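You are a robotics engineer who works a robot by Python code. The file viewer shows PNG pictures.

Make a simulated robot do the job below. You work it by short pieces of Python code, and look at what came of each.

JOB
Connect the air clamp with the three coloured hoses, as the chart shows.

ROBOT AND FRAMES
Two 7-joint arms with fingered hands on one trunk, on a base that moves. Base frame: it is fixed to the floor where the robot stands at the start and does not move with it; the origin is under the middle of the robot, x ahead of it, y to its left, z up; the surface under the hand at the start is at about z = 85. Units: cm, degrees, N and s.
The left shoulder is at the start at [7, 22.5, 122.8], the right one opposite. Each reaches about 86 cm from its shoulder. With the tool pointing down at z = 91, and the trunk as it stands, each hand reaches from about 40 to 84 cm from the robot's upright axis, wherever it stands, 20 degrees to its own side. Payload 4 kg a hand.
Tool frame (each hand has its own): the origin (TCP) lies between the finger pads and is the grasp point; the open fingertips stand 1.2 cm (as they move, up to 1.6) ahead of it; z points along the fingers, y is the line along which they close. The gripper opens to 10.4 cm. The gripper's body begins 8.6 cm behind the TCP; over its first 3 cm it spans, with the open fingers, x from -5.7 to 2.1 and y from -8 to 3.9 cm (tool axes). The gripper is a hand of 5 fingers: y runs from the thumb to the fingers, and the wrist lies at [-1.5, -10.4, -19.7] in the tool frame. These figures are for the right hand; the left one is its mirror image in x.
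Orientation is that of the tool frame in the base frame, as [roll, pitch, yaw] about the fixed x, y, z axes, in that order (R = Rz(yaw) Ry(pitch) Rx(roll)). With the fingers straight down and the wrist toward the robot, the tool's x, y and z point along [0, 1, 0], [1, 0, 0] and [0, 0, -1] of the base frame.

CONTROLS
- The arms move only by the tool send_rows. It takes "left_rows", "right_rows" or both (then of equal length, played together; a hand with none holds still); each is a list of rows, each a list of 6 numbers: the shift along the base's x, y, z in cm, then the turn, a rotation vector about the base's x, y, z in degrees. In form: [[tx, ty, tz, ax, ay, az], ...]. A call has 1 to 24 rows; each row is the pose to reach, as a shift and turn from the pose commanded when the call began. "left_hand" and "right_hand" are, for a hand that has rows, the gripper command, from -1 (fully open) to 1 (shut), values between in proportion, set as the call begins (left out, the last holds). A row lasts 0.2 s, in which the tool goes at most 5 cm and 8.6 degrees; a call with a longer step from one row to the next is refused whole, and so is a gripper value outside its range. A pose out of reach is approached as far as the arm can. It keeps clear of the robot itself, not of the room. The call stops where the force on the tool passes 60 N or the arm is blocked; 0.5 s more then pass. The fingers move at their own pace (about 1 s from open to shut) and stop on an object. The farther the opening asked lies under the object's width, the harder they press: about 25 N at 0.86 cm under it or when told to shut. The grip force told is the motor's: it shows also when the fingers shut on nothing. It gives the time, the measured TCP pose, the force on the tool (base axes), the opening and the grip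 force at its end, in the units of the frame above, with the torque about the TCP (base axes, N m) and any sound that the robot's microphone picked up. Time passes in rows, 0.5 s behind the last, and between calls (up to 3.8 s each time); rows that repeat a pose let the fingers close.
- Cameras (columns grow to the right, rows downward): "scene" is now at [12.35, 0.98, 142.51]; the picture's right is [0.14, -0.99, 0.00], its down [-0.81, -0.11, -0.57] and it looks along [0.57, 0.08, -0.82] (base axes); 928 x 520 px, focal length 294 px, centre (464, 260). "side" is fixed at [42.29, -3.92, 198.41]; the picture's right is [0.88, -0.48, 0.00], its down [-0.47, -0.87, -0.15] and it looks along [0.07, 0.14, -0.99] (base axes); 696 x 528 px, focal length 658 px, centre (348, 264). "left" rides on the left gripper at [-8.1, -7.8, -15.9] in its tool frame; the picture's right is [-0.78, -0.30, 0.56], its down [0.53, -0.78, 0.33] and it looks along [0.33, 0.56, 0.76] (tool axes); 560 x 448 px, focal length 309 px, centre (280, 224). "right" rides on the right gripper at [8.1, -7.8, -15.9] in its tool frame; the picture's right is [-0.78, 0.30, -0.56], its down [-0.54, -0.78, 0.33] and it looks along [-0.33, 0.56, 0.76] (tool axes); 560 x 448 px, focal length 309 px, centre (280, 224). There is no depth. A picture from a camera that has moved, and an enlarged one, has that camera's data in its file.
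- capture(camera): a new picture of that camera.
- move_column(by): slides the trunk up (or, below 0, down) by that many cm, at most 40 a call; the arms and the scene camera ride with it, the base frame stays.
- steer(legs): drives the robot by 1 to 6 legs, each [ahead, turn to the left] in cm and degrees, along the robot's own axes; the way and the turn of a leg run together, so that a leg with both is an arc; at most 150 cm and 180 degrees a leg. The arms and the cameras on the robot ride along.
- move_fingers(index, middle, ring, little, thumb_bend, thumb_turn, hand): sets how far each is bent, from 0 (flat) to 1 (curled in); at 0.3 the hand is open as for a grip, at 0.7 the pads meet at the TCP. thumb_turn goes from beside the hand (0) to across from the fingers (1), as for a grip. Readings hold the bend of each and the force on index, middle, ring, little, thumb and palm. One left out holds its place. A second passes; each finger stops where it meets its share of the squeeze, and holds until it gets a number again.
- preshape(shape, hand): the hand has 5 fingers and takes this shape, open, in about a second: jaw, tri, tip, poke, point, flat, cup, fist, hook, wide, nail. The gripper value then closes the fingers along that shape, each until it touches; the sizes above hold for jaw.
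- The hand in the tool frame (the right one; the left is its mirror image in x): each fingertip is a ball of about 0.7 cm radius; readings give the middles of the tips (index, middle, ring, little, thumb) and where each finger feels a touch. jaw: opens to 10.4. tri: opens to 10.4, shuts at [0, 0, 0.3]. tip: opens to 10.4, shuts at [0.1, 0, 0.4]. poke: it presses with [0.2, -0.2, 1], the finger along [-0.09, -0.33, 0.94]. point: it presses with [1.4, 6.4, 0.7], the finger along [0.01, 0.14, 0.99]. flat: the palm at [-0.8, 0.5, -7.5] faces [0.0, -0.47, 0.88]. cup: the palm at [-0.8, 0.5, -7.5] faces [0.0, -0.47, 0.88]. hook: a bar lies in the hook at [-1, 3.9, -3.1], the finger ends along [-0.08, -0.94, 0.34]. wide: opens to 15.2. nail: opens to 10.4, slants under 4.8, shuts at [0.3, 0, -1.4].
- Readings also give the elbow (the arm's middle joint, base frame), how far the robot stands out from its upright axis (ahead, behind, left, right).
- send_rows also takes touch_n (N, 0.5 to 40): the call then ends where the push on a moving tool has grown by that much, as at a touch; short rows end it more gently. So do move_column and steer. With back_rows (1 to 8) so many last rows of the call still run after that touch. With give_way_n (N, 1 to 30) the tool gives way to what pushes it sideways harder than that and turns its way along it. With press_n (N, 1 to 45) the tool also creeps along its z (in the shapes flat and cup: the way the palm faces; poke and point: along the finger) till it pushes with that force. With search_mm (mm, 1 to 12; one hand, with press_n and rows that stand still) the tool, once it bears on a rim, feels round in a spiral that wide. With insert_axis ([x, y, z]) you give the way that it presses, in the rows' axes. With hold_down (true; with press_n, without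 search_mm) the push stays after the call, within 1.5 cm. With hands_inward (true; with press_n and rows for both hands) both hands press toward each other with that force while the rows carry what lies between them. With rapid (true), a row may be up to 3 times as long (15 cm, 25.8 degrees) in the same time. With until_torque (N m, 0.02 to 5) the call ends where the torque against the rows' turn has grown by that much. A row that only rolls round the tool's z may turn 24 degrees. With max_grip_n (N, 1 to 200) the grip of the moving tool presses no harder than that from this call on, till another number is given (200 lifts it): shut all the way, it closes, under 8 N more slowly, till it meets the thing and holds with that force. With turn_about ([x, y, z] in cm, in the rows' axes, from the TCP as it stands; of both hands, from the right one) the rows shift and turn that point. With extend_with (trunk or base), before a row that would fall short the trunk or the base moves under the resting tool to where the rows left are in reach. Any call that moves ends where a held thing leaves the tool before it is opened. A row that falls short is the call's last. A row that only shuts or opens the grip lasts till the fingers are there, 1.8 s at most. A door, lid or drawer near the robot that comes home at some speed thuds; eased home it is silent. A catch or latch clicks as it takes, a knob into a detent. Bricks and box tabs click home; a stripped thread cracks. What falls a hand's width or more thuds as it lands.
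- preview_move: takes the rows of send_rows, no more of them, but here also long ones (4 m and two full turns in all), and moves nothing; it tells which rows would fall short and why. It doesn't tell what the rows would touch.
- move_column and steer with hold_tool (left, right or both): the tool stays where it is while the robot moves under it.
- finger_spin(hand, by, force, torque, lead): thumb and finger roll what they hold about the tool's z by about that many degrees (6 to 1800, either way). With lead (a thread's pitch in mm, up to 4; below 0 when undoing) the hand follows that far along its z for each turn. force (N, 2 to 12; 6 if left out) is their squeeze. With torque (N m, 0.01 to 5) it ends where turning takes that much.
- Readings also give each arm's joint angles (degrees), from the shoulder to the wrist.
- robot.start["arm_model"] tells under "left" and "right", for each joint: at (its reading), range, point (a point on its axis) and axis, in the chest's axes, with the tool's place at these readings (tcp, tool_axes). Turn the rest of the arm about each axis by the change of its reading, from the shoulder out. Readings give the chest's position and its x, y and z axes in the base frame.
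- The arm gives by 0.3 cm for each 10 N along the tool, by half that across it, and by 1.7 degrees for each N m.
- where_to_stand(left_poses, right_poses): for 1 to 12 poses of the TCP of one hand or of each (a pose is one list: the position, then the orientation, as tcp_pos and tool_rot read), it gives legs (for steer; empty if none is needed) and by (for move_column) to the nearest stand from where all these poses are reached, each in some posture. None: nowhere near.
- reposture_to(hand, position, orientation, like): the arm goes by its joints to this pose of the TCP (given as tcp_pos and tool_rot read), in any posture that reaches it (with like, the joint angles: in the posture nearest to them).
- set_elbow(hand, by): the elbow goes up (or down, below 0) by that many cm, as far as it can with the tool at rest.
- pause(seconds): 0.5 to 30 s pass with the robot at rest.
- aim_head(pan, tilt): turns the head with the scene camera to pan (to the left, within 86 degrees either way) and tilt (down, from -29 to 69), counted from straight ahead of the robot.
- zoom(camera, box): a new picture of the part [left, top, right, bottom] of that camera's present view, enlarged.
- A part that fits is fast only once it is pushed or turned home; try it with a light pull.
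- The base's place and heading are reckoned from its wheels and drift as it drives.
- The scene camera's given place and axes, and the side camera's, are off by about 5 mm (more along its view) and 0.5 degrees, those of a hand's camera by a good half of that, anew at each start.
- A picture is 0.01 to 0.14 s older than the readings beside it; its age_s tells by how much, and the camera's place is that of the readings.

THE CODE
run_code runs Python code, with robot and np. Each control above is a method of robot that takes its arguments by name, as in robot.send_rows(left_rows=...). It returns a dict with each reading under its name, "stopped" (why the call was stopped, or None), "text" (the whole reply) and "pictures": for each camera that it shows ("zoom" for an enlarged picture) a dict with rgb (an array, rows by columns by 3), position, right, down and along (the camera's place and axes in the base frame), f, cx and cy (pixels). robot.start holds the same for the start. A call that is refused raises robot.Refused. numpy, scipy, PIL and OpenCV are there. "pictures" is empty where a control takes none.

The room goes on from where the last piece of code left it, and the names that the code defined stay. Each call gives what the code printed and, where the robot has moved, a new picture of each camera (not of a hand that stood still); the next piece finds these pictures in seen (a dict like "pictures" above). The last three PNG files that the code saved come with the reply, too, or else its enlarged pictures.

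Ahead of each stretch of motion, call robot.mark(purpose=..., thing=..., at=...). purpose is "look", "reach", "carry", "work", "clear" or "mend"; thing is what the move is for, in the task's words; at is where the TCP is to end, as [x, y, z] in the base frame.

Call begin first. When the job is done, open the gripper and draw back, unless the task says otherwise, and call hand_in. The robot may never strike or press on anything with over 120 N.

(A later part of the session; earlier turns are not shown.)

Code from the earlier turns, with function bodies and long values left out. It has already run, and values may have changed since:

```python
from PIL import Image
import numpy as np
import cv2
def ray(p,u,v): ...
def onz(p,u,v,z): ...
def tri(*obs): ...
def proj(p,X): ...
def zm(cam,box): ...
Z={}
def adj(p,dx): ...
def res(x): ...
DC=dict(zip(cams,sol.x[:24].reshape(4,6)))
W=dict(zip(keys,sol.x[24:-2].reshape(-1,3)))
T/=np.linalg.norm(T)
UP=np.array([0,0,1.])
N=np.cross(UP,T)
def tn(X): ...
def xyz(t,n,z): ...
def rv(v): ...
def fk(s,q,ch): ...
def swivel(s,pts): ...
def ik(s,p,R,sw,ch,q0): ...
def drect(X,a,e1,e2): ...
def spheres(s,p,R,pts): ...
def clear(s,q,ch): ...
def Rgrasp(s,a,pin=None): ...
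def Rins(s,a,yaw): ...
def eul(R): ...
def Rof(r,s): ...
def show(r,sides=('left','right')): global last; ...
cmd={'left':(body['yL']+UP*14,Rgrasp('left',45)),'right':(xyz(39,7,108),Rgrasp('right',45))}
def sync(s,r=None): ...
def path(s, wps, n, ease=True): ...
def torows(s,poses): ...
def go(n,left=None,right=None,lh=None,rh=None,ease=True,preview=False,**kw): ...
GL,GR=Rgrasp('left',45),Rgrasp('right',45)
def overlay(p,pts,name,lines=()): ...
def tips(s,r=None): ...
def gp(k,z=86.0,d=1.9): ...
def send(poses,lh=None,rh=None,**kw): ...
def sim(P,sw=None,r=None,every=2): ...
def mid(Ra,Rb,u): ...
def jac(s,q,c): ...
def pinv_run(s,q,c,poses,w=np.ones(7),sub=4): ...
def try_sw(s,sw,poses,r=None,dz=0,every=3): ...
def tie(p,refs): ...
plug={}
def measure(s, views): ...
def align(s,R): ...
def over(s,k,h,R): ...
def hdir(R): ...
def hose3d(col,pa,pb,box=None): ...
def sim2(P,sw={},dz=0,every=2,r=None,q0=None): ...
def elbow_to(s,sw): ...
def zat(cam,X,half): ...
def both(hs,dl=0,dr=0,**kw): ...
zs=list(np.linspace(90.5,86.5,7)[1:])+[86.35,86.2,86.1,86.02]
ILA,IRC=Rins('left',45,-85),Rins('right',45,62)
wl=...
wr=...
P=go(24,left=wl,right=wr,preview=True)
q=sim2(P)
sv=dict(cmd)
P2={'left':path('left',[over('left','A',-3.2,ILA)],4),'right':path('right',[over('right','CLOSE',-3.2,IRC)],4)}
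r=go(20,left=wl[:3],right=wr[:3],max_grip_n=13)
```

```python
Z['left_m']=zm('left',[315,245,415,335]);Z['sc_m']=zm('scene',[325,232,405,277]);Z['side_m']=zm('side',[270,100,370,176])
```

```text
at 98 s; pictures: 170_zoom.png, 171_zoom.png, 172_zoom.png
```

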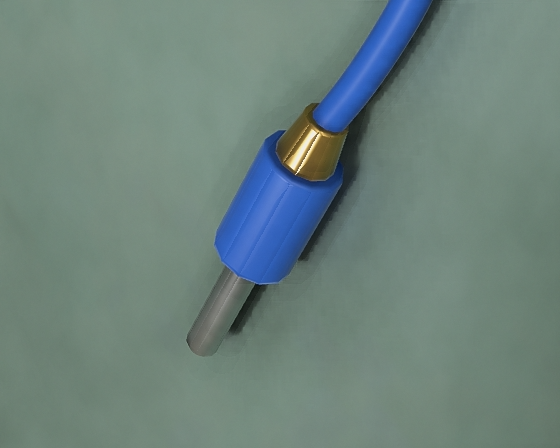

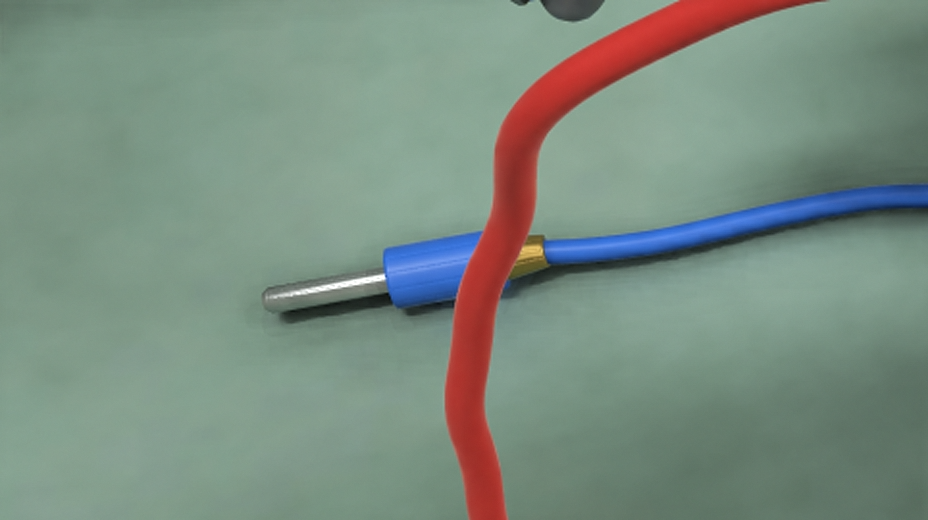

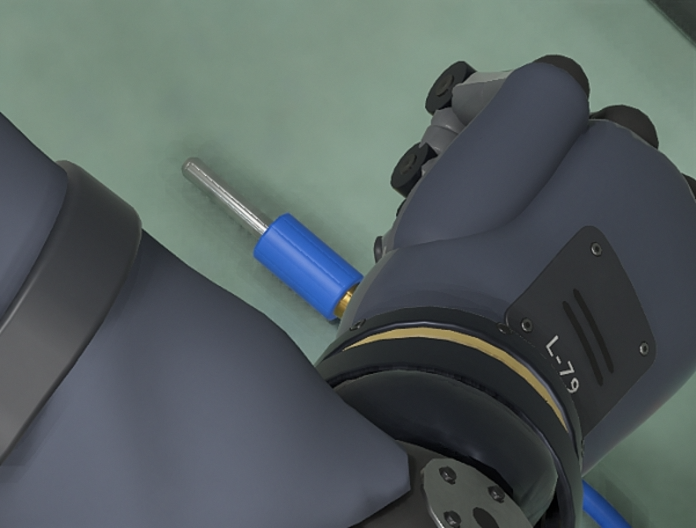

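```python
sm,cm=adj(Z['side_m'],DC['side']),adj(Z['sc_m'],DC['scene'])
tipS=onz(sm,184,161,85.74);jS=onz(sm,272,236,85.74);rS=onz(sm,348,298,85.74)
print('side',tn(tipS),tn(jS),tn(rS))
print('scene',tn(onz(cm,262,300,85.74)),tn(onz(cm,547,251,85.74)))
print('left',tn(onz(Z['left_m'],198,351,85.74)),tn(onz(Z['left_m'],330,119,85.74)))
d=(tipS-rS);d[2]=0;d/=np.linalg.norm(d)
W['bLtip']=tipS+N*.08;W['bLend']=W['bLtip']-d*6.57;print(tn(W['bLtip']),tn(W['bLend']),np.degrees(np.arctan2(d@N,-d@T)))
GL2=Rgrasp('left',45,d)
sync('left');sync('right')
robot.mark(purpose='mend',thing='fallen left plug of the blue hose',at=list(gp('bL')))
P=go(7,left=[(gp('bL',89.5),GL2)],preview=True);sim2(P)
r=go(7,left=[(gp('bL',89.5),GL2)],lh=0.34)
Z['left_g1']=zm('left',[245,200,395,350]);tp=tips('left')
overlay(Z['left_g1'],dict(tip=W['bLtip'],end=W['bLend'],i=tp[0],th=tp[4]),'left_o.png')
```

```text
side [-24.37  18.81  85.74] [-21.32  19.03  85.74] [-18.76  19.28  85.74]
scene [-24.37  18.85  85.74] [-17.77  19.29  85.74]
left [-24.4   19.18  85.74] [-17.77  19.66  85.74]
[-24.37  18.89  85.74] [-17.83  19.44  85.74] -4.813519000495709
every row is in reach
left fingertips at the last pose, as now bent (base frame): [[55.7, 34.2, 89.0], [56.5, 31.3, 93.7], [56.0, 31.7, 95.4], [55.8, 32.0, 96.6], [55.6, 34.8, 89.9]]
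 0 |l [-15.  19.  95.] q[  84.   35. -116.   92.   41.  -83.   68.] sw109 e0.0 c[12. 21.] arch[4.] n25
 2 |l [-17.  19.  93.] q[  82.   34. -118.   89.   39.  -85.   72.] sw110 e0.0 c[11. 21.] arch[4.] n25
 4 |l [-18.  19.  91.] q[  78.   31. -119.   84.   38.  -87.   76.] sw112 e0.0 c[10. 20.] arch[3.] n25
 6 |l [-20.  19.  90.] q[  76.   30. -120.   80.   37.  -89.   78.] sw113 e0.0 c[ 9. 20.] arch[3.] n25
stopped: None t 99.7 chest [0.11, -0.03, 132.08] []
left tn [-19.81  19.16  89.36] rot [179.9, -45.0, 111.3] F [0.6, 0.4, -0.2] gap 3.04 grip 0.2 ff [0.0, 0.1, 0.0, 0.0, 0.0, 0.0]
   q [  75.   30. -120.   79.   37.  -88.   78.] sw 113 clear [ 8.8 20.5] tips [[0.03, 2.39, 0.41], [0.79, -0.38, -4.69], [2.4, -0.73, -5.48], [3.68, -0.82, -6.19], [0.08, -2.52, 0.32]]
at 100 s; pictures: scene, left, side, left_o.png
```

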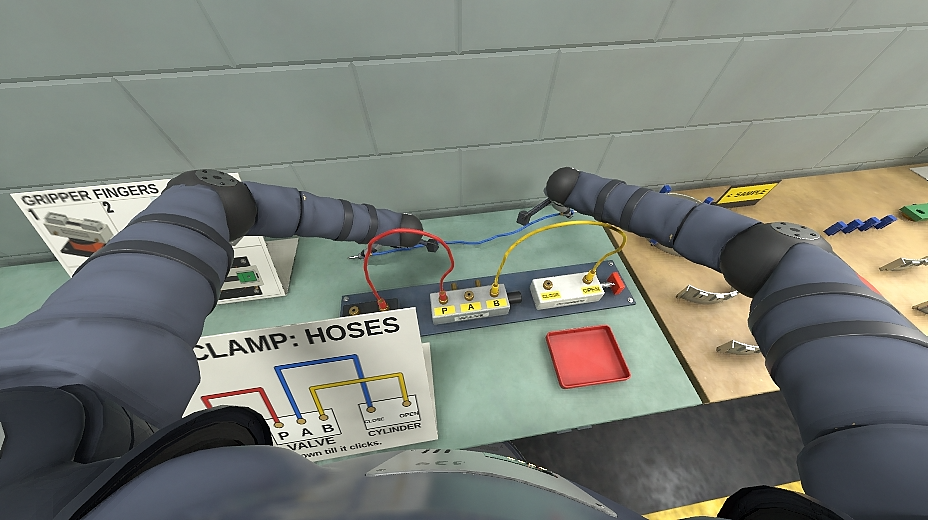

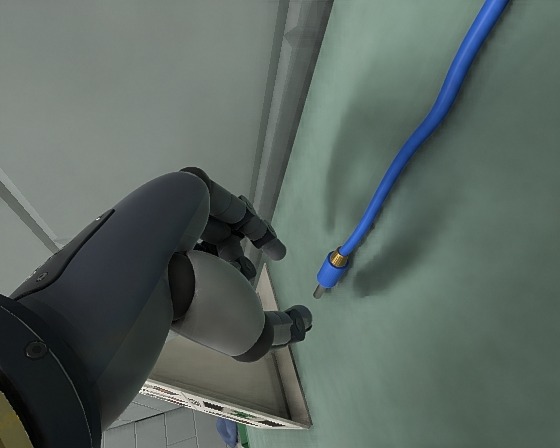

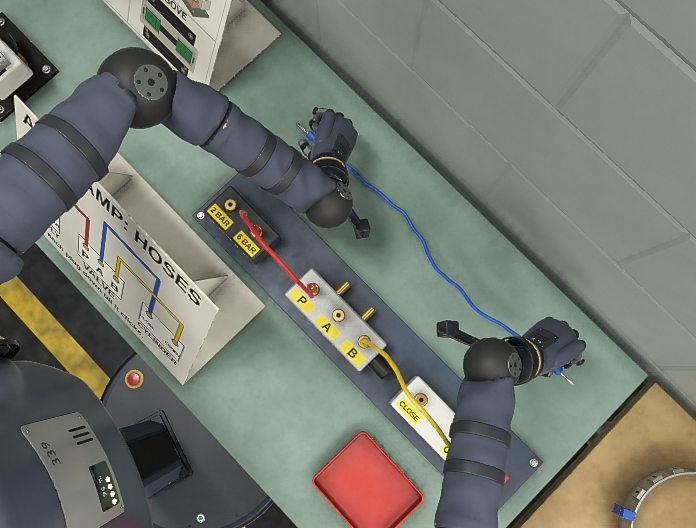

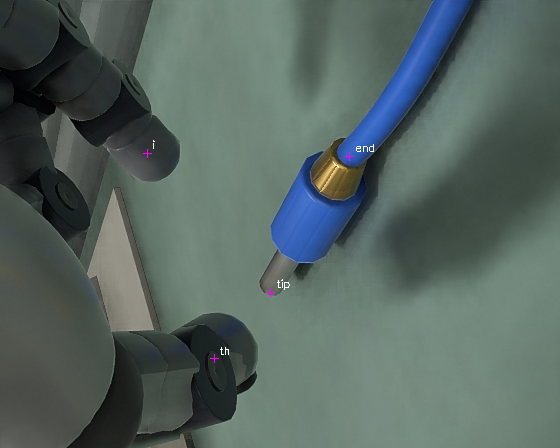

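```python
zs=list(np.linspace(89.5,86.5,6)[1:])+[86.35,86.2,86.1,86.0,85.92,85.85]
r=send({'left':[(gp('bL',z),GL2) for z in zs]},touch_n=4)
if r['left_tcp_pos'][2]<86.2:
    r=send({'left':[(gp('bL',85.92),GL2)]*5},lh=1,max_grip_n=16)
    print(r.get('left_touch'))
Z['left_g4']=zm('left',[215,210,345,340])
```

```text
stopped: stopped in row 11 (left hand): the force on the tool changed by as much as was asked; the commanded pose now lies on the row's line, as far along as the tool got t 102.9 chest [0.08, 0.02, 132.09] []
left tn [-19.67  19.29  86.12] rot [179.9, -45.0, 111.3] F [-0.6, 0.1, 1.7] gap 3.36 grip 0.1 ff [0.5, 0.0, 0.0, 0.0, 0.9, 0.0]
   q [  71.   27. -119.   73.   35.  -86.   79.] sw 113 clear [ 7.1 20.8] tips [[0.03, 2.39, 0.41], [0.79, -0.38, -4.69], [2.4, -0.73, -5.48], [3.68, -0.82, -6.19], [0.08, -2.52, 0.32]]
stopped: None t 104.4 chest [0.06, -0.0, 132.1] []
left tn [-19.73  19.44  85.99] rot [179.3, -45.0, 111.0] F [1.9, 0.5, 5.8] gap 0.65 grip 16.4 ff [13.1, 0.0, 0.0, 0.0, 7.1, 0.1]
   q [  71.   27. -120.   73.   34.  -86.   79.] sw 113 clear [ 7.1 20.8] tips [[-0.05, 1.05, 0.58], [0.77, -0.37, -4.79], [2.5, -0.73, -5.74], [3.58, -0.73, -6.33], [-0.04, -1.5, 0.37]]
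[[-0.17, 0.87, 0.91], None, None, None, [0.02, -0.85, 0.38]]
at 104 s; pictures: scene, left, side, 179_zoom.png
```

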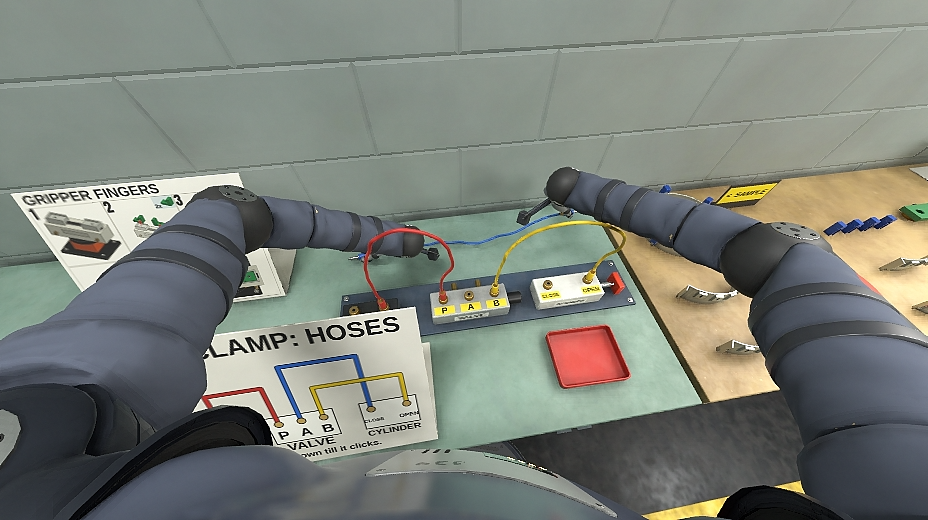

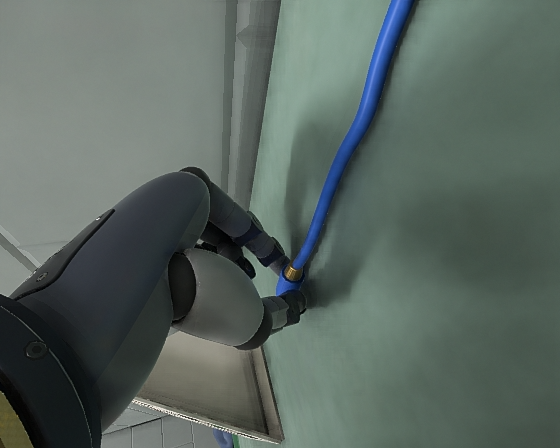

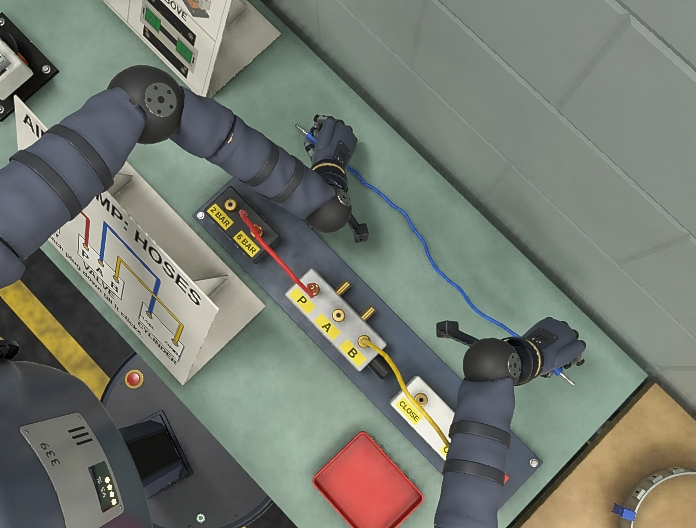

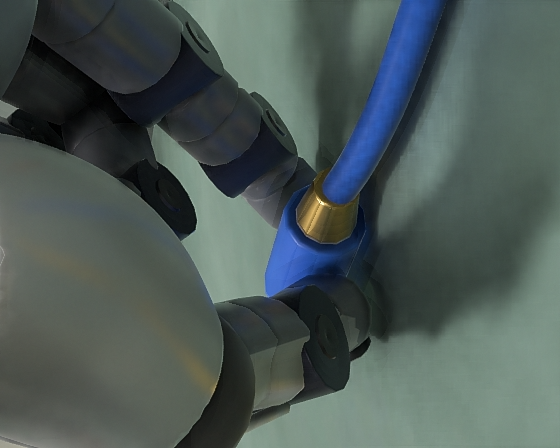

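```python
robot.mark(purpose='carry',thing='blue hose',at=list(W['A']+UP*6))
r=go(5,left=[(gp('bL',89)+T*1,GL2)]);print(r.get('left_touch'))
Z['left_g4']=zm('left',[215,210,345,340]);Z['right_g4']=zm('right',[205,210,335,340])
```

```text
stopped: None t 105.9 chest [0.11, 0.02, 132.09] []
left tn [-18.82  19.24  88.84] rot [179.8, -45.0, 110.8] F [-0.2, 0.5, -0.4] gap 0.59 grip 7.8 ff [7.9, 0.0, 0.0, 0.0, 7.9, 0.0]
   q [  74.   28. -118.   78.   36.  -89.   77.] sw 111 clear [ 8.2 20.6] tips [[-0.05, 1.05, 0.58], [0.87, -0.37, -5.83], [2.52, -0.5, -6.47], [3.69, -0.62, -6.99], [-0.04, -1.5, 0.37]]
[[-0.07, 0.51, 0.54], None, None, None, [0.08, -0.96, 0.39]]
at 106 s; pictures: scene, left, side, 182_zoom.png, 183_zoom.png
```

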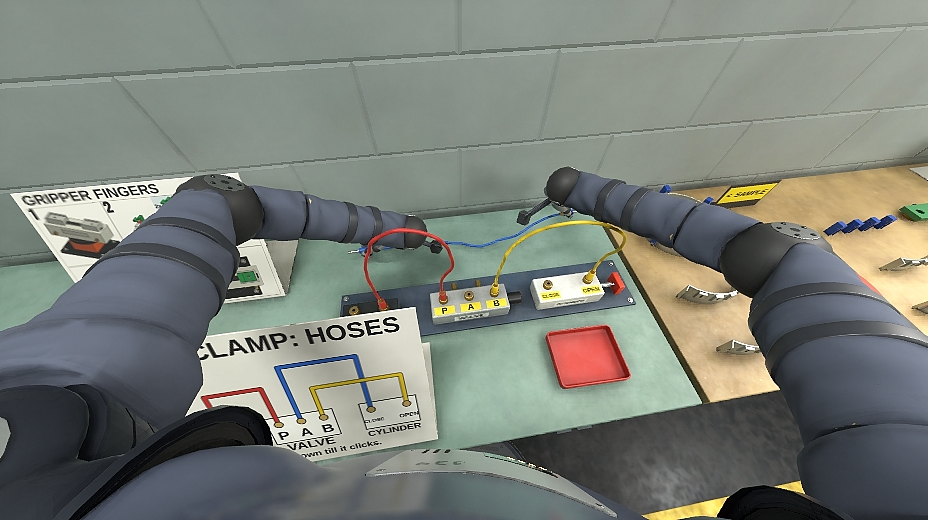

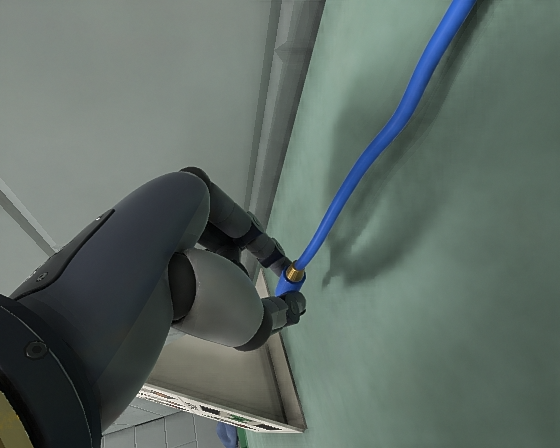

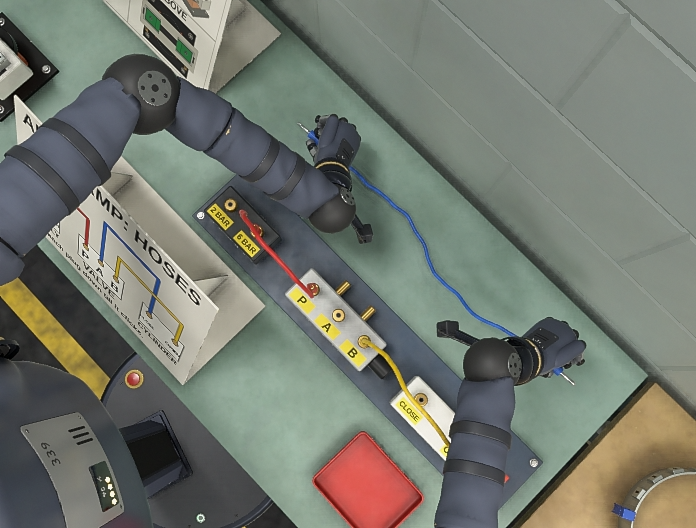

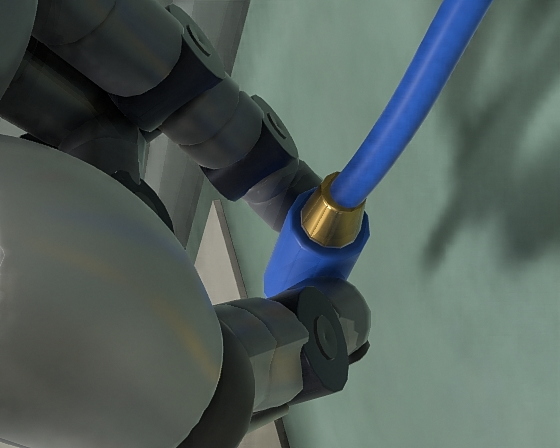

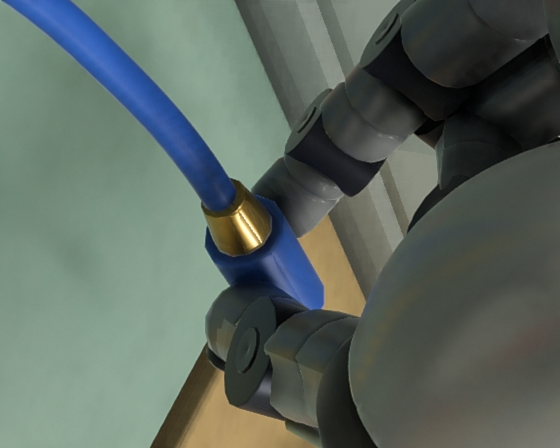

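```python
wl=[(xyz(-15.5,19,94),mid(GL2,ILA,.1)),(xyz(-11,18.5,98),mid(GL2,ILA,.28)),(xyz(-5,16.5,100),mid(GL2,ILA,.52))]
wr=[(xyz(34,18.3,96),mid(GR,IRC,.22)),(xyz(32,17,97.5),mid(GR,IRC,.35)),(xyz(29.5,14.5,99.5),mid(GR,IRC,.55))]
r=go(15,left=wl,right=wr,max_grip_n=23);print(r.get('left_touch'),r.get('right_touch'))
Z['left_g4']=zm('left',[215,210,345,340]);Z['right_g4']=zm('right',[205,210,335,340])
```

```text
stopped: None t 109.7 chest [0.08, -0.01, 132.35] []
left tn [-5.02 16.57 99.81] rot [-161.0, 1.8, 64.8] F [0.0, 1.0, 0.6] gap 0.58 grip 9.6 ff [9.9, 0.0, 0.0, 0.0, 10.1, 0.0]
   q [  85.   42. -100.   87.   81.  -59.   23.] sw 98 clear [13.  20.4] tips [[-0.1, 0.91, 0.51], [0.87, -0.37, -5.83], [2.49, -0.35, -6.65], [3.73, -0.5, -7.01], [-0.04, -1.5, 0.37]]
right tn [29.38 14.41 99.33] rot [-167.1, -4.9, 139.3] F [-0.1, -0.3, -0.3] gap 0.68 grip 10.9 ff [9.2, 0.0, 0.0, 0.1, 9.2, 0.1]
   q [ 73.  26. -78.  59.  88. -64. -20.] sw 79 clear [33.2 65.7] tips [[0.04, 1.06, 0.54], [-0.77, -0.23, -5.84], [-2.49, -0.41, -6.56], [-3.71, -0.43, -7.02], [0.02, -1.38, 0.29]]
[[-0.14, 0.44, 0.52], None, None, None, [-0.1, -1.07, 0.38]] [[0.13, 0.6, 0.54], None, None, None, [0.02, -0.95, 0.45]]
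at 110 s; pictures: scene, right, left, side, 186_zoom.png, 187_zoom.png
```

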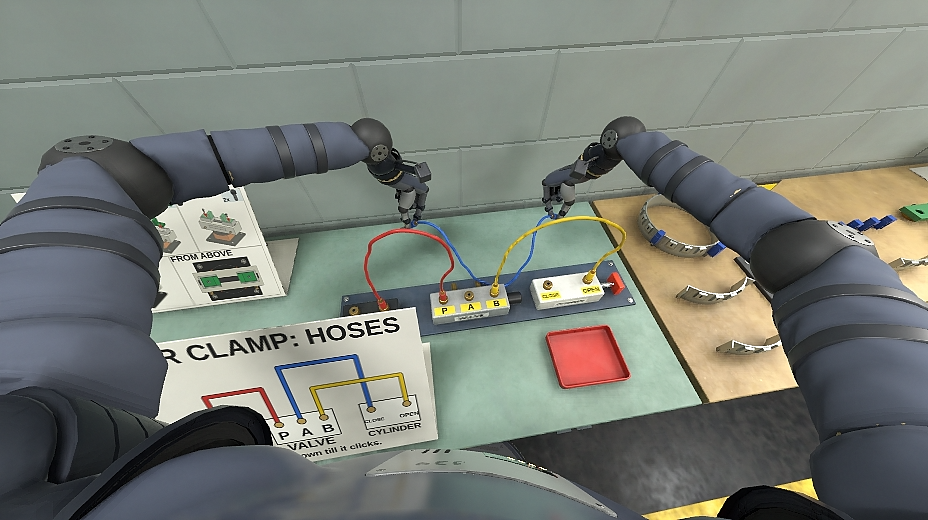

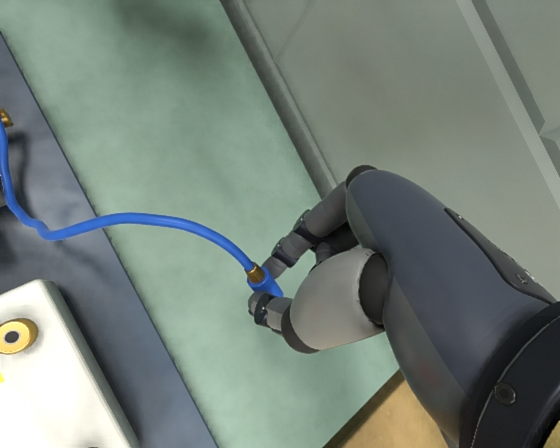

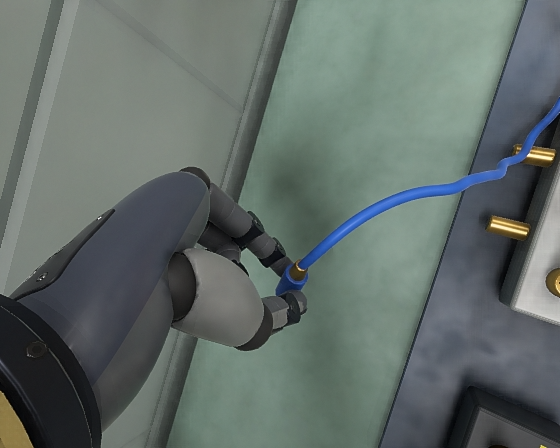

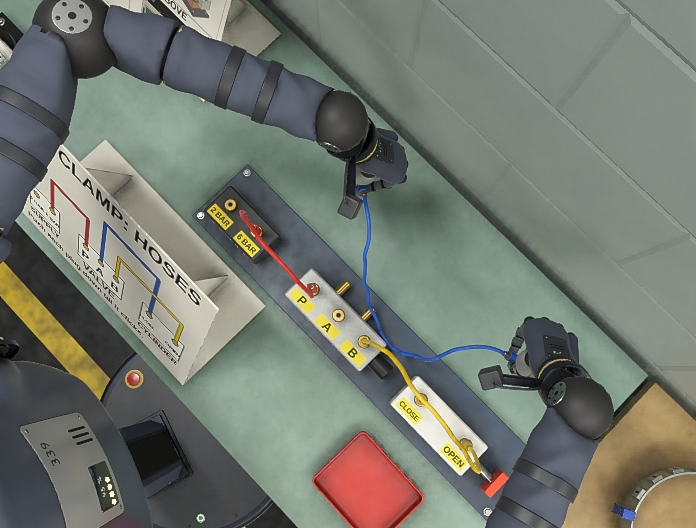

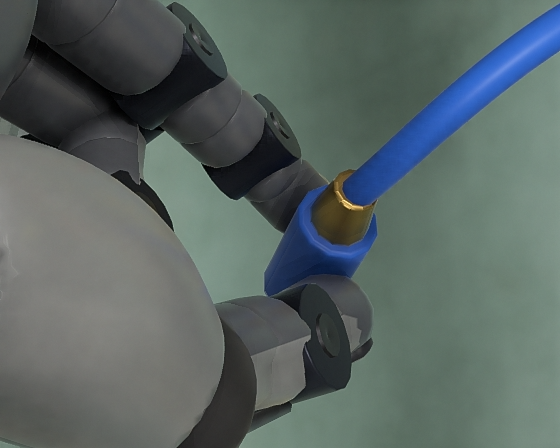

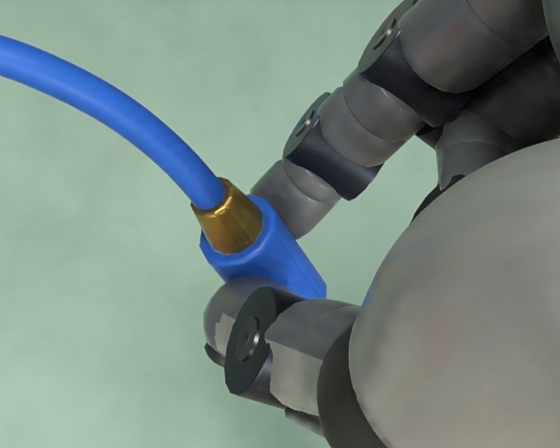

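```python
Z['a']=zm('side',[330,270,450,370]);Z['b']=zm('left',[440,80,560,250]);Z['c']=zm('scene',[440,255,550,317])
```

```text
at 110 s; pictures: 189_zoom.png, 190_zoom.png, 191_zoom.png
```

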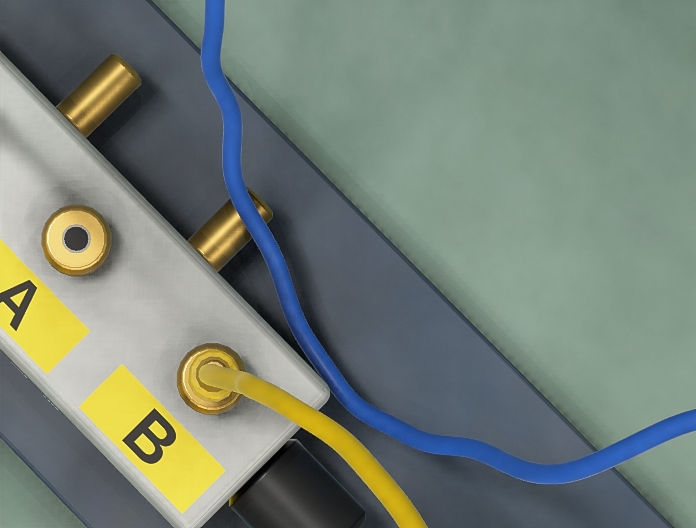

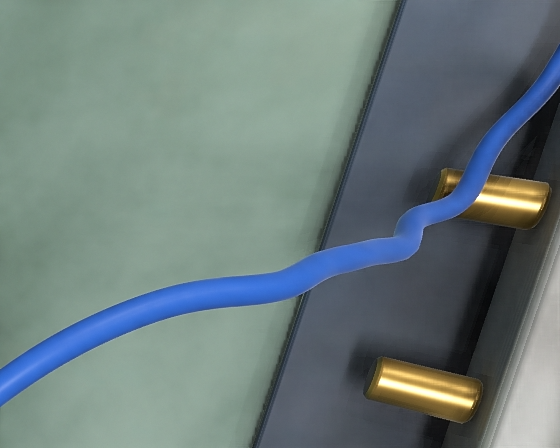

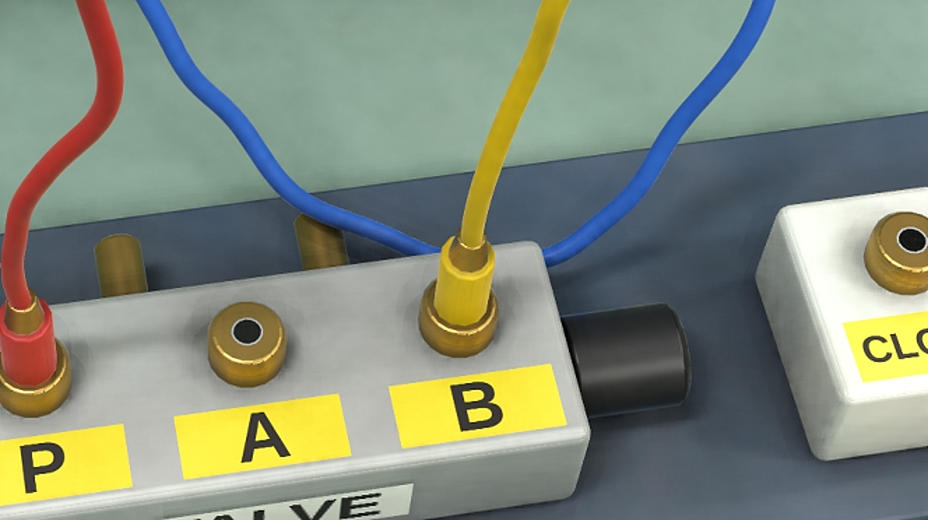

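```python
robot.mark(purpose='mend',thing='sagging loop of the blue hose',at=list(xyz(35.5,17,104.5)))
wl=[(xyz(-10.5,18,104.5),cmd['left'][1])];wr=[(xyz(35.5,17,104.5),cmd['right'][1])]
P=go(9,left=wl,right=wr,preview=True);sim2(P,every=4)
r=go(9,left=wl,right=wr)
Z['left_g4']=zm('left',[215,210,345,340]);Z['right_g4']=zm('right',[205,210,335,340])
```

```text
every row is in reach
left fingertips at the last pose, as now bent (base frame): [[57.7, 24.7, 103.6], [59.0, 25.3, 109.9], [59.9, 26.8, 110.7], [60.4, 27.9, 111.1], [55.7, 25.8, 104.6]]
right fingertips at the last pose, as now bent (base frame): [[69.4, -18.6, 103.8], [70.6, -19.3, 110.2], [71.9, -20.5, 110.6], [72.9, -21.3, 111.1], [68.0, -20.4, 104.5]]
 0 |l [ -5.  17. 100.] q[  85.   42. -100.   87.   82.  -59.   22.] sw98 e0.0 c[13. 20.] arch[9.] n24 |r [ 30.  15. 100.] q[ 73.  26. -78.  57.  88. -65. -21.] sw79 e0.0 c[34. 66.] arch[24.] n22 hh 22
 4 |l [ -8.  17. 103.] q[ 87.  46. -99.  88.  85. -61.  18.] sw97 e0.0 c[14. 20.] arch[9.] n25 |r [ 33.  16. 102.] q[ 76.  25. -76.  51.  91. -68. -27.] sw78 e0.0 c[37. 69.] arch[28.] n23 hh 27
 8 |l [-10.  18. 105.] q[ 89.  49. -98.  88.  87. -63.  15.] sw96 e0.0 c[14. 20.] arch[11.] n26 |r [ 35.  17. 105.] q[ 79.  23. -75.  42.  92. -71. -34.] sw77 e0.0 c[38. 72.] arch[31.] n24 hh 32
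stopped: None t 112.2 chest [0.09, 0.03, 132.34] []
left tn [-10.66  17.98 104.44] rot [-161.0, 1.9, 64.5] F [-0.3, -0.3, -0.4] gap 0.57 grip 10.5 ff [10.5, 0.0, 0.0, 0.0, 10.9, 0.0]
   q [ 88.  50. -97.  88.  86. -63.  14.] sw 96 clear [14.  19.7] tips [[-0.03, 0.99, 0.57], [0.87, -0.37, -5.83], [2.49, -0.35, -6.65], [3.73, -0.5, -7.01], [-0.17, -1.38, 0.27]]
right tn [ 35.25  16.95 104.41] rot [-167.1, -4.9, 139.3] F [-0.5, -0.2, 0.0] gap 0.68 grip 10.4 ff [9.1, 0.0, 0.1, 0.1, 9.1, 0.1]
   q [ 78.  23. -74.  43.  91. -72. -33.] sw 76 clear [37.7 71.4] tips [[0.04, 1.06, 0.54], [-0.77, -0.23, -5.84], [-2.49, -0.41, -6.56], [-3.71, -0.43, -7.02], [0.02, -1.38, 0.29]]
at 112 s; pictures: scene, right, left, side, 194_zoom.png, 195_zoom.png
```

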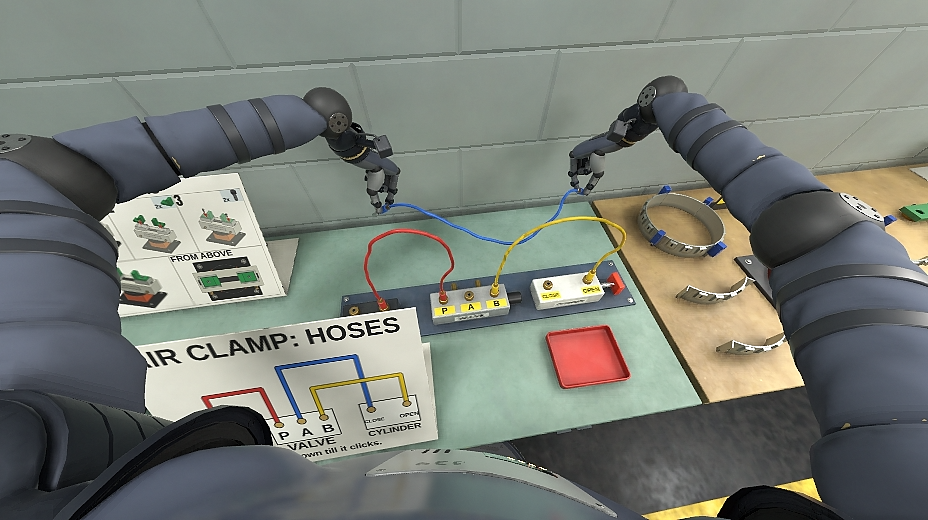

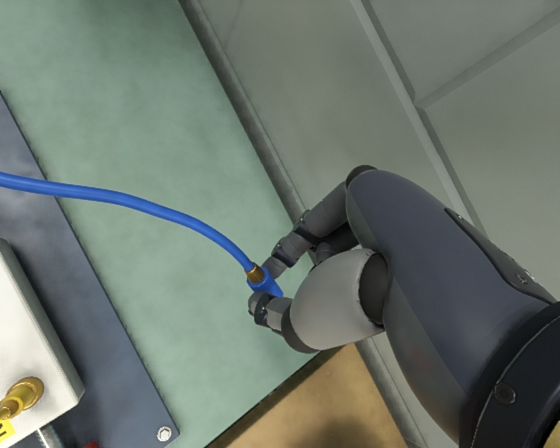

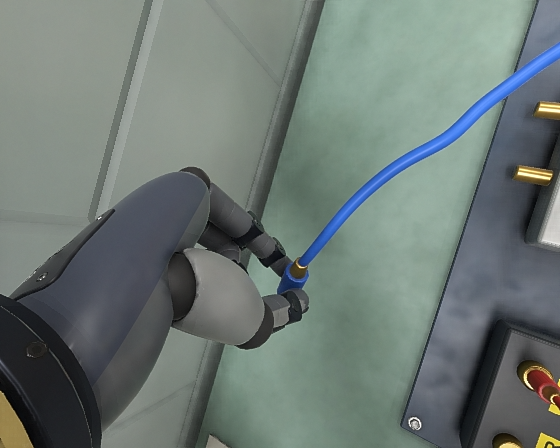

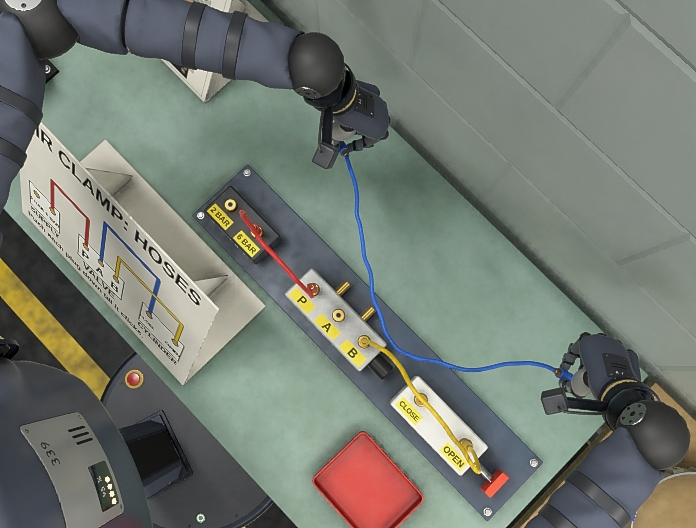

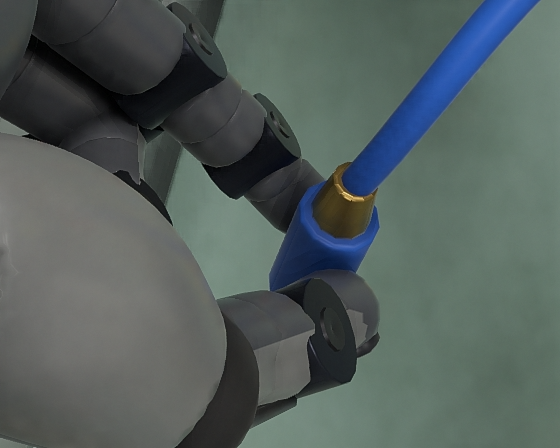

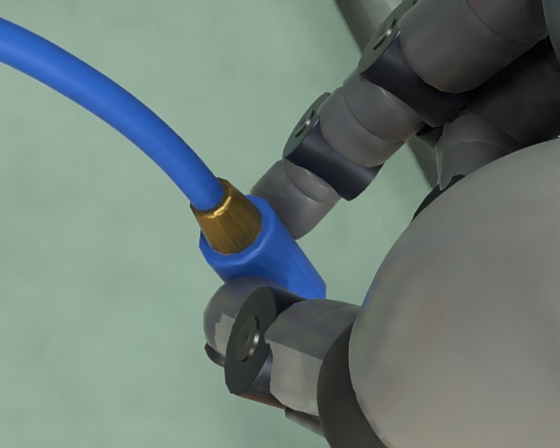

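```python
pl,pr=np.array(last['left_tcp_pos']),np.array(last['right_tcp_pos'])
Z['sc_l']=zat('scene',pl,22);Z['sc_r']=zat('scene',pr,22);Z['side_r']=zat('side',pr,40)
for k in('sc_l','sc_r','side_r'):Image.fromarray(Z[k]['rgb']).save(k+'.png')
a,b=adj(seen['side'],DC['side']),adj(seen['scene'],DC['scene'])
ma,mb=hose3d('b',a,b);dt=cv2.distanceTransform((~mb).astype(np.uint8),cv2.DIST_L2,3)
ys,xs=np.nonzero(ma[150:390,335:570])
for u,v in list(zip(xs+335,ys+150))[::70]:
    c=[z for z in np.arange(88,115,.5) if dt[tuple(np.round(proj(b,onz(a,u,v,z))[::-1]).astype(int))]<1.1]
    if c: print(tn(onz(a,u,v,np.median(c))),end='')
```

```text
[ -5.32  14.44 107.5 ][ -2.93  12.9  107.5 ][ -0.54  10.77 107.5 ][  1.87   8.99 107.25][  4.33   7.59 106.5 ][  6.8    6.18 105.75][  9.25   4.14 106.25][ 11.82   2.99 106.  ][ 17.08   1.98 107.  ][ 19.83   3.85 106.  ][ 29.53  13.   107.  ][ 31.44  14.78 106.  ][ 31.73  14.68 106.  ][ 25.52   7.92 108.25][ 24.66   6.67 109.75]
at 113 s; pictures: sc_l.png, sc_r.png, side_r.png
```

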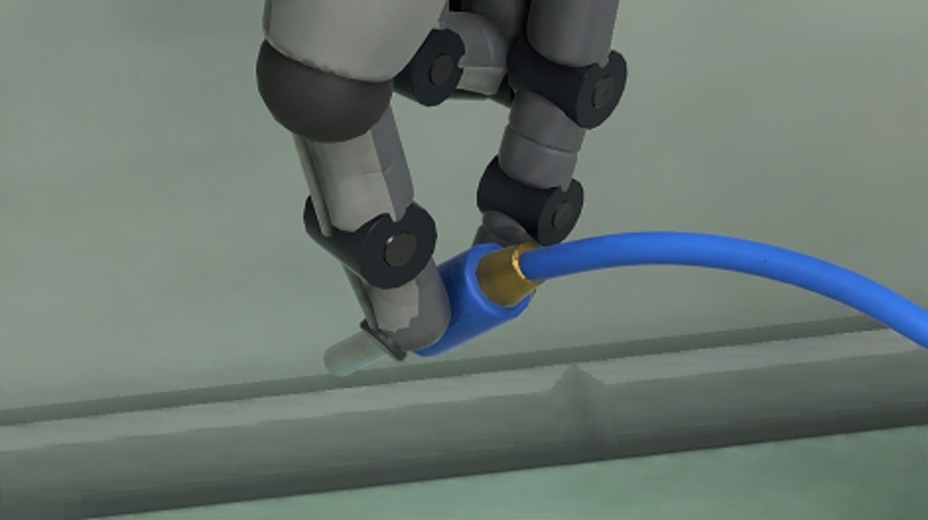

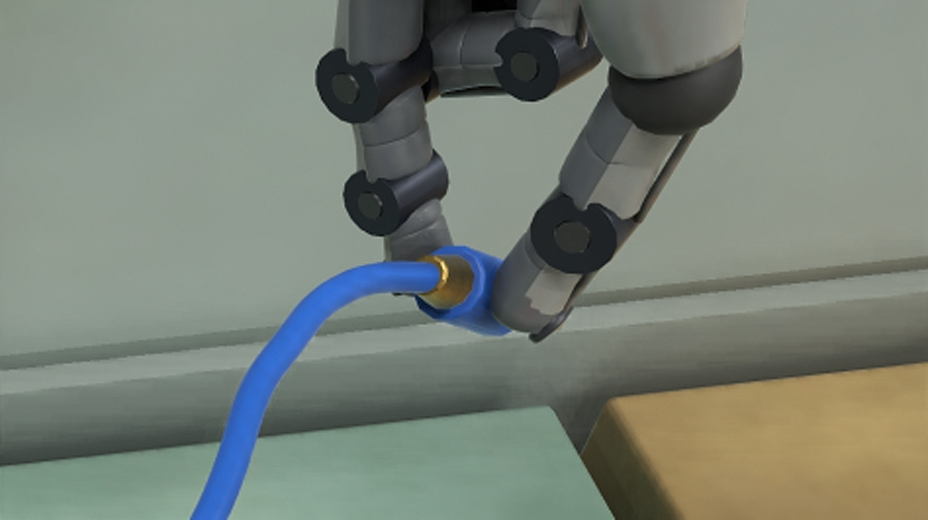

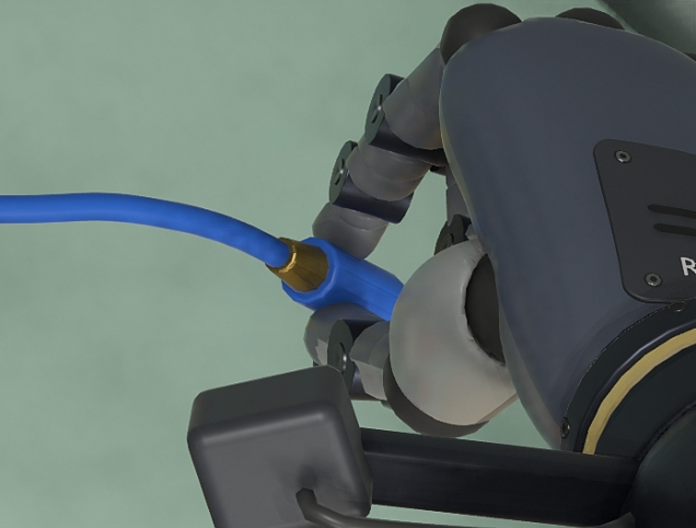

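```python
def intool(s,X): return Rof(last,s).T@(X-np.array(last[s+'_tcp_pos']))
def onplane(s,p,u,v,y):
    o,d=ray(p,u,v);o=intool(s,o);d=Rof(last,s).T@d;return o+d*(y-o[1])/d[1]
scl,scr=adj(Z['sc_l'],DC['scene']),adj(Z['sc_r'],DC['scene'])
top=intool('left',tri((scl,522,263),(Z['left_g4'],357,183))[0]);print('L top',top)
o,d=ray(scl,342,359);o=intool('left',o);d=Rof(last,'left').T@d
ss=np.linspace(40,90,5001);X=o+ss[:,None]*d;i=np.argsort(abs(np.linalg.norm(X-top,axis=1)-6.25))[:6]
for j in i:print(X[j],(X[j]-top)/6.25)
topR=intool('right',tri((scr,432,275),(Z['right_g4'],211,197),(adj(Z['side_r'],DC['side']),279,255))[0]);print('R top',topR)
# nominal cone top for 45 deg: about (-+1.3,-0.2,-0.95)
IL2,IR2=Rins('left',45,-52),Rins('right',45,24)
wl=[(xyz(-12,16,108),IL2)];wr=[(xyz(31,15,108),IR2)]
P=go(12,left=wl,right=wr,preview=True);sim2(P,every=3)
```

```text
L top [-1.98 -0.15 -0.75]
[ 2.79 -0.29  3.3 ] [ 0.76 -0.02  0.65]
[-3.39 -6.16 -1.71] [-0.22 -0.96 -0.15]
[-3.38 -6.16 -1.71] [-0.22 -0.96 -0.15]
[ 2.78 -0.3   3.29] [ 0.76 -0.02  0.65]
[ 2.79 -0.29  3.3 ] [ 0.76 -0.02  0.65]
[-3.39 -6.17 -1.72] [-0.23 -0.96 -0.16]
R top [ 2.04 -0.26 -0.36]
every row is in reach
left fingertips at the last pose, as now bent (base frame): [[55.3, 25.1, 107.6], [57.2, 29.9, 111.4], [58.2, 31.4, 110.8], [58.8, 32.4, 110.3], [53.5, 26.6, 107.8]]
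right fingertips at the last pose, as now bent (base frame): [[66.2, -14.6, 107.7], [68.6, -19.3, 111.6], [69.5, -20.7, 110.8], [70.2, -21.7, 110.3], [64.5, -16.3, 107.7]]
 0 |l [-11.  18. 105.] q[ 87.  50. -96.  88.  89. -63.  13.] sw95 e0.0 c[14. 19.] arch[11.] n26 |r [ 35.  17. 105.] q[ 78.  23. -73.  41.  93. -72. -34.] sw75 e0.0 c[38. 72.] arch[32.] n24 hh 33
 3 |l [-11.  17. 106.] q[ 84.  54. -91.  85. 101. -60.   3.] sw93 e0.0 c[13. 17.] arch[13.] n25 |r [ 34.  16. 106.] q[ 77.  23. -69.  37.  99. -75. -33.] sw71 e0.0 c[37. 74.] arch[34.] n24 hh 33
 6 |l [-11.  17. 107.] q[ 78.  57. -86.  81. 117. -60. -10.] sw90 e0.0 c[12. 13.] arch[16.] n25 |r [ 33.  16. 107.] q[ 75.  23. -64.  33. 106. -78. -32.] sw67 e0.0 c[37. 73.] arch[36.] n23 hh 33
 9 |l [-12.  16. 108.] q[ 72.  58. -80.  75. 131. -63. -20.] sw89 e0.0 c[10. 10.] arch[18.] n26 |r [ 32.  15. 108.] q[ 72.  23. -59.  32. 113. -80. -29.] sw63 e0.0 c[37. 73.] arch[36.] n23 hh 33
11 |l [-12.  16. 108.] q[ 69.  58. -78.  72. 137. -65. -24.] sw88 e0.0 c[9. 8.] arch[18.] n26 |r [ 31.  15. 108.] q[ 71.  24. -57.  32. 116. -80. -27.] sw62 e0.0 c[37. 73.] arch[35.] n22 hh 33
at 113 s; pictures: scene, side
```

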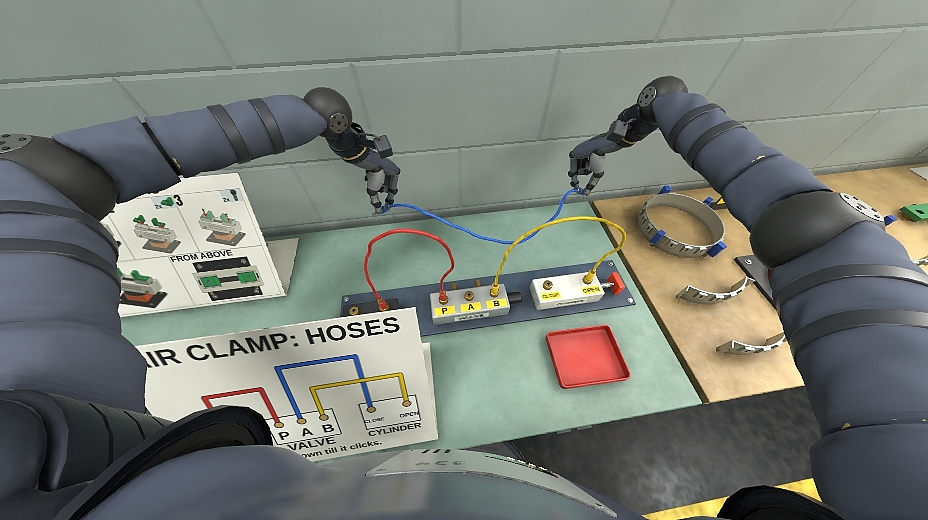

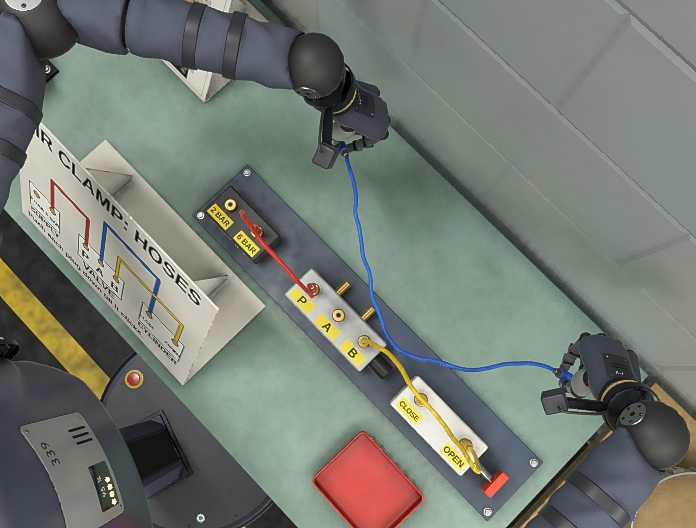

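```python
IL2,IR2=Rins('left',44,-65),Rins('right',42,40)
RL,RR=cmd['left'][1],cmd['right'][1]
wl=[(xyz(-7.5,16.5,107),mid(RL,IL2,.55)),(xyz(-1,11,106),IL2)];wr=[(xyz(32.5,15,107),mid(RR,IR2,.55)),(xyz(28,9.5,106),IR2)]
P=go(14,left=wl,right=wr,preview=True);sim2(P,every=4)
robot.mark(purpose='carry',thing='blue hose',at=list(W['A']+UP*6))
r=go(14,left=wl,right=wr)
Z['left_g4']=zm('left',[215,210,345,340]);Z['right_g4']=zm('right',[205,210,335,340])
```

```text
every row is in reach
left fingertips at the last pose, as now bent (base frame): [[53.4, 13.0, 105.6], [56.4, 17.4, 109.4], [57.6, 18.6, 108.7], [58.4, 19.4, 108.1], [51.9, 14.9, 105.8]]
right fingertips at the last pose, as now bent (base frame): [[59.8, -13.1, 105.7], [63.6, -17.1, 109.3], [64.8, -18.2, 108.4], [65.7, -18.9, 107.9], [58.7, -15.2, 105.8]]
 0 |l [-10.  18. 105.] q[ 88.  50. -96.  87.  89. -63.  12.] sw95 e0.0 c[14. 19.] arch[11.] n26 |r [ 35.  17. 105.] q[ 79.  22. -73.  39.  93. -73. -35.] sw75 e0.0 c[37. 72.] arch[32.] n25 hh 33
 4 |l [ -9.  17. 107.] q[ 84.  51. -90.  81. 105. -64.  -2.] sw91 e0.0 c[13. 17.] arch[14.] n26 |r [ 34.  16. 107.] q[ 80.  17. -68.  25. 101. -82. -42.] sw69 e0.0 c[36. 73.] arch[35.] n24 hh 33
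 8 |l [ -6.  16. 107.] q[ 77.  49. -84.  75. 121. -65. -15.] sw88 e0.0 c[11. 15.] arch[16.] n26 |r [ 32.  14. 107.] q[ 80.  11. -63.   7. 108. -92. -49.] sw47 e0.0 c[34. 72.] arch[32.] n22 hh 33
12 |l [ -2.  12. 106.] q[ 69.  46. -79.  75. 131. -64. -21.] sw85 e0.0 c[ 9. 15.] arch[14.] n25 |r [ 29.  10. 106.] q[ 69.  22. -57.  32. 115. -91. -35.] sw61 e0.0 c[37. 69.] arch[30.] n19 hh 27
13 |l [ -1.  11. 106.] q[ 68.  46. -79.  75. 133. -64. -22.] sw85 e0.0 c[ 8. 15.] arch[13.] n24 |r [ 28.   9. 106.] q[ 67.  23. -56.  35. 116. -91. -34.] sw61 e0.0 c[37. 69.] arch[29.] n18 hh 26
stopped: None t 116.7 chest [-0.03, -0.02, 132.25] []
left tn [ -1.28  11.   105.84] rot [179.9, 45.9, 41.2] F [0.6, -1.3, 0.4] gap 0.57 grip 10.8 ff [10.5, 0.1, 0.0, 0.0, 10.8, 0.1]
   q [ 68.  46. -78.  75. 133. -64. -22.] sw 85 clear [ 8.  15.3] tips [[-0.03, 0.99, 0.57], [0.87, -0.37, -5.83], [2.49, -0.35, -6.65], [3.73, -0.5, -7.01], [-0.1, -1.34, 0.26]]
right tn [ 27.9    9.42 105.96] rot [-180.0, -48.3, 146.1] F [-0.2, 0.5, -0.9] gap 0.84 grip 9.8 ff [9.7, 0.0, 0.0, 0.0, 9.9, 0.0]
   q [ 67.  23. -56.  36. 116. -91. -33.] sw 60 clear [37.  68.6] tips [[0.18, 0.96, 0.39], [-0.77, -0.23, -5.84], [-2.49, -0.41, -6.56], [-3.71, -0.43, -7.02], [0.02, -1.38, 0.29]]
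at 117 s; pictures: scene, right, left, side, 207_zoom.png, 208_zoom.png
```

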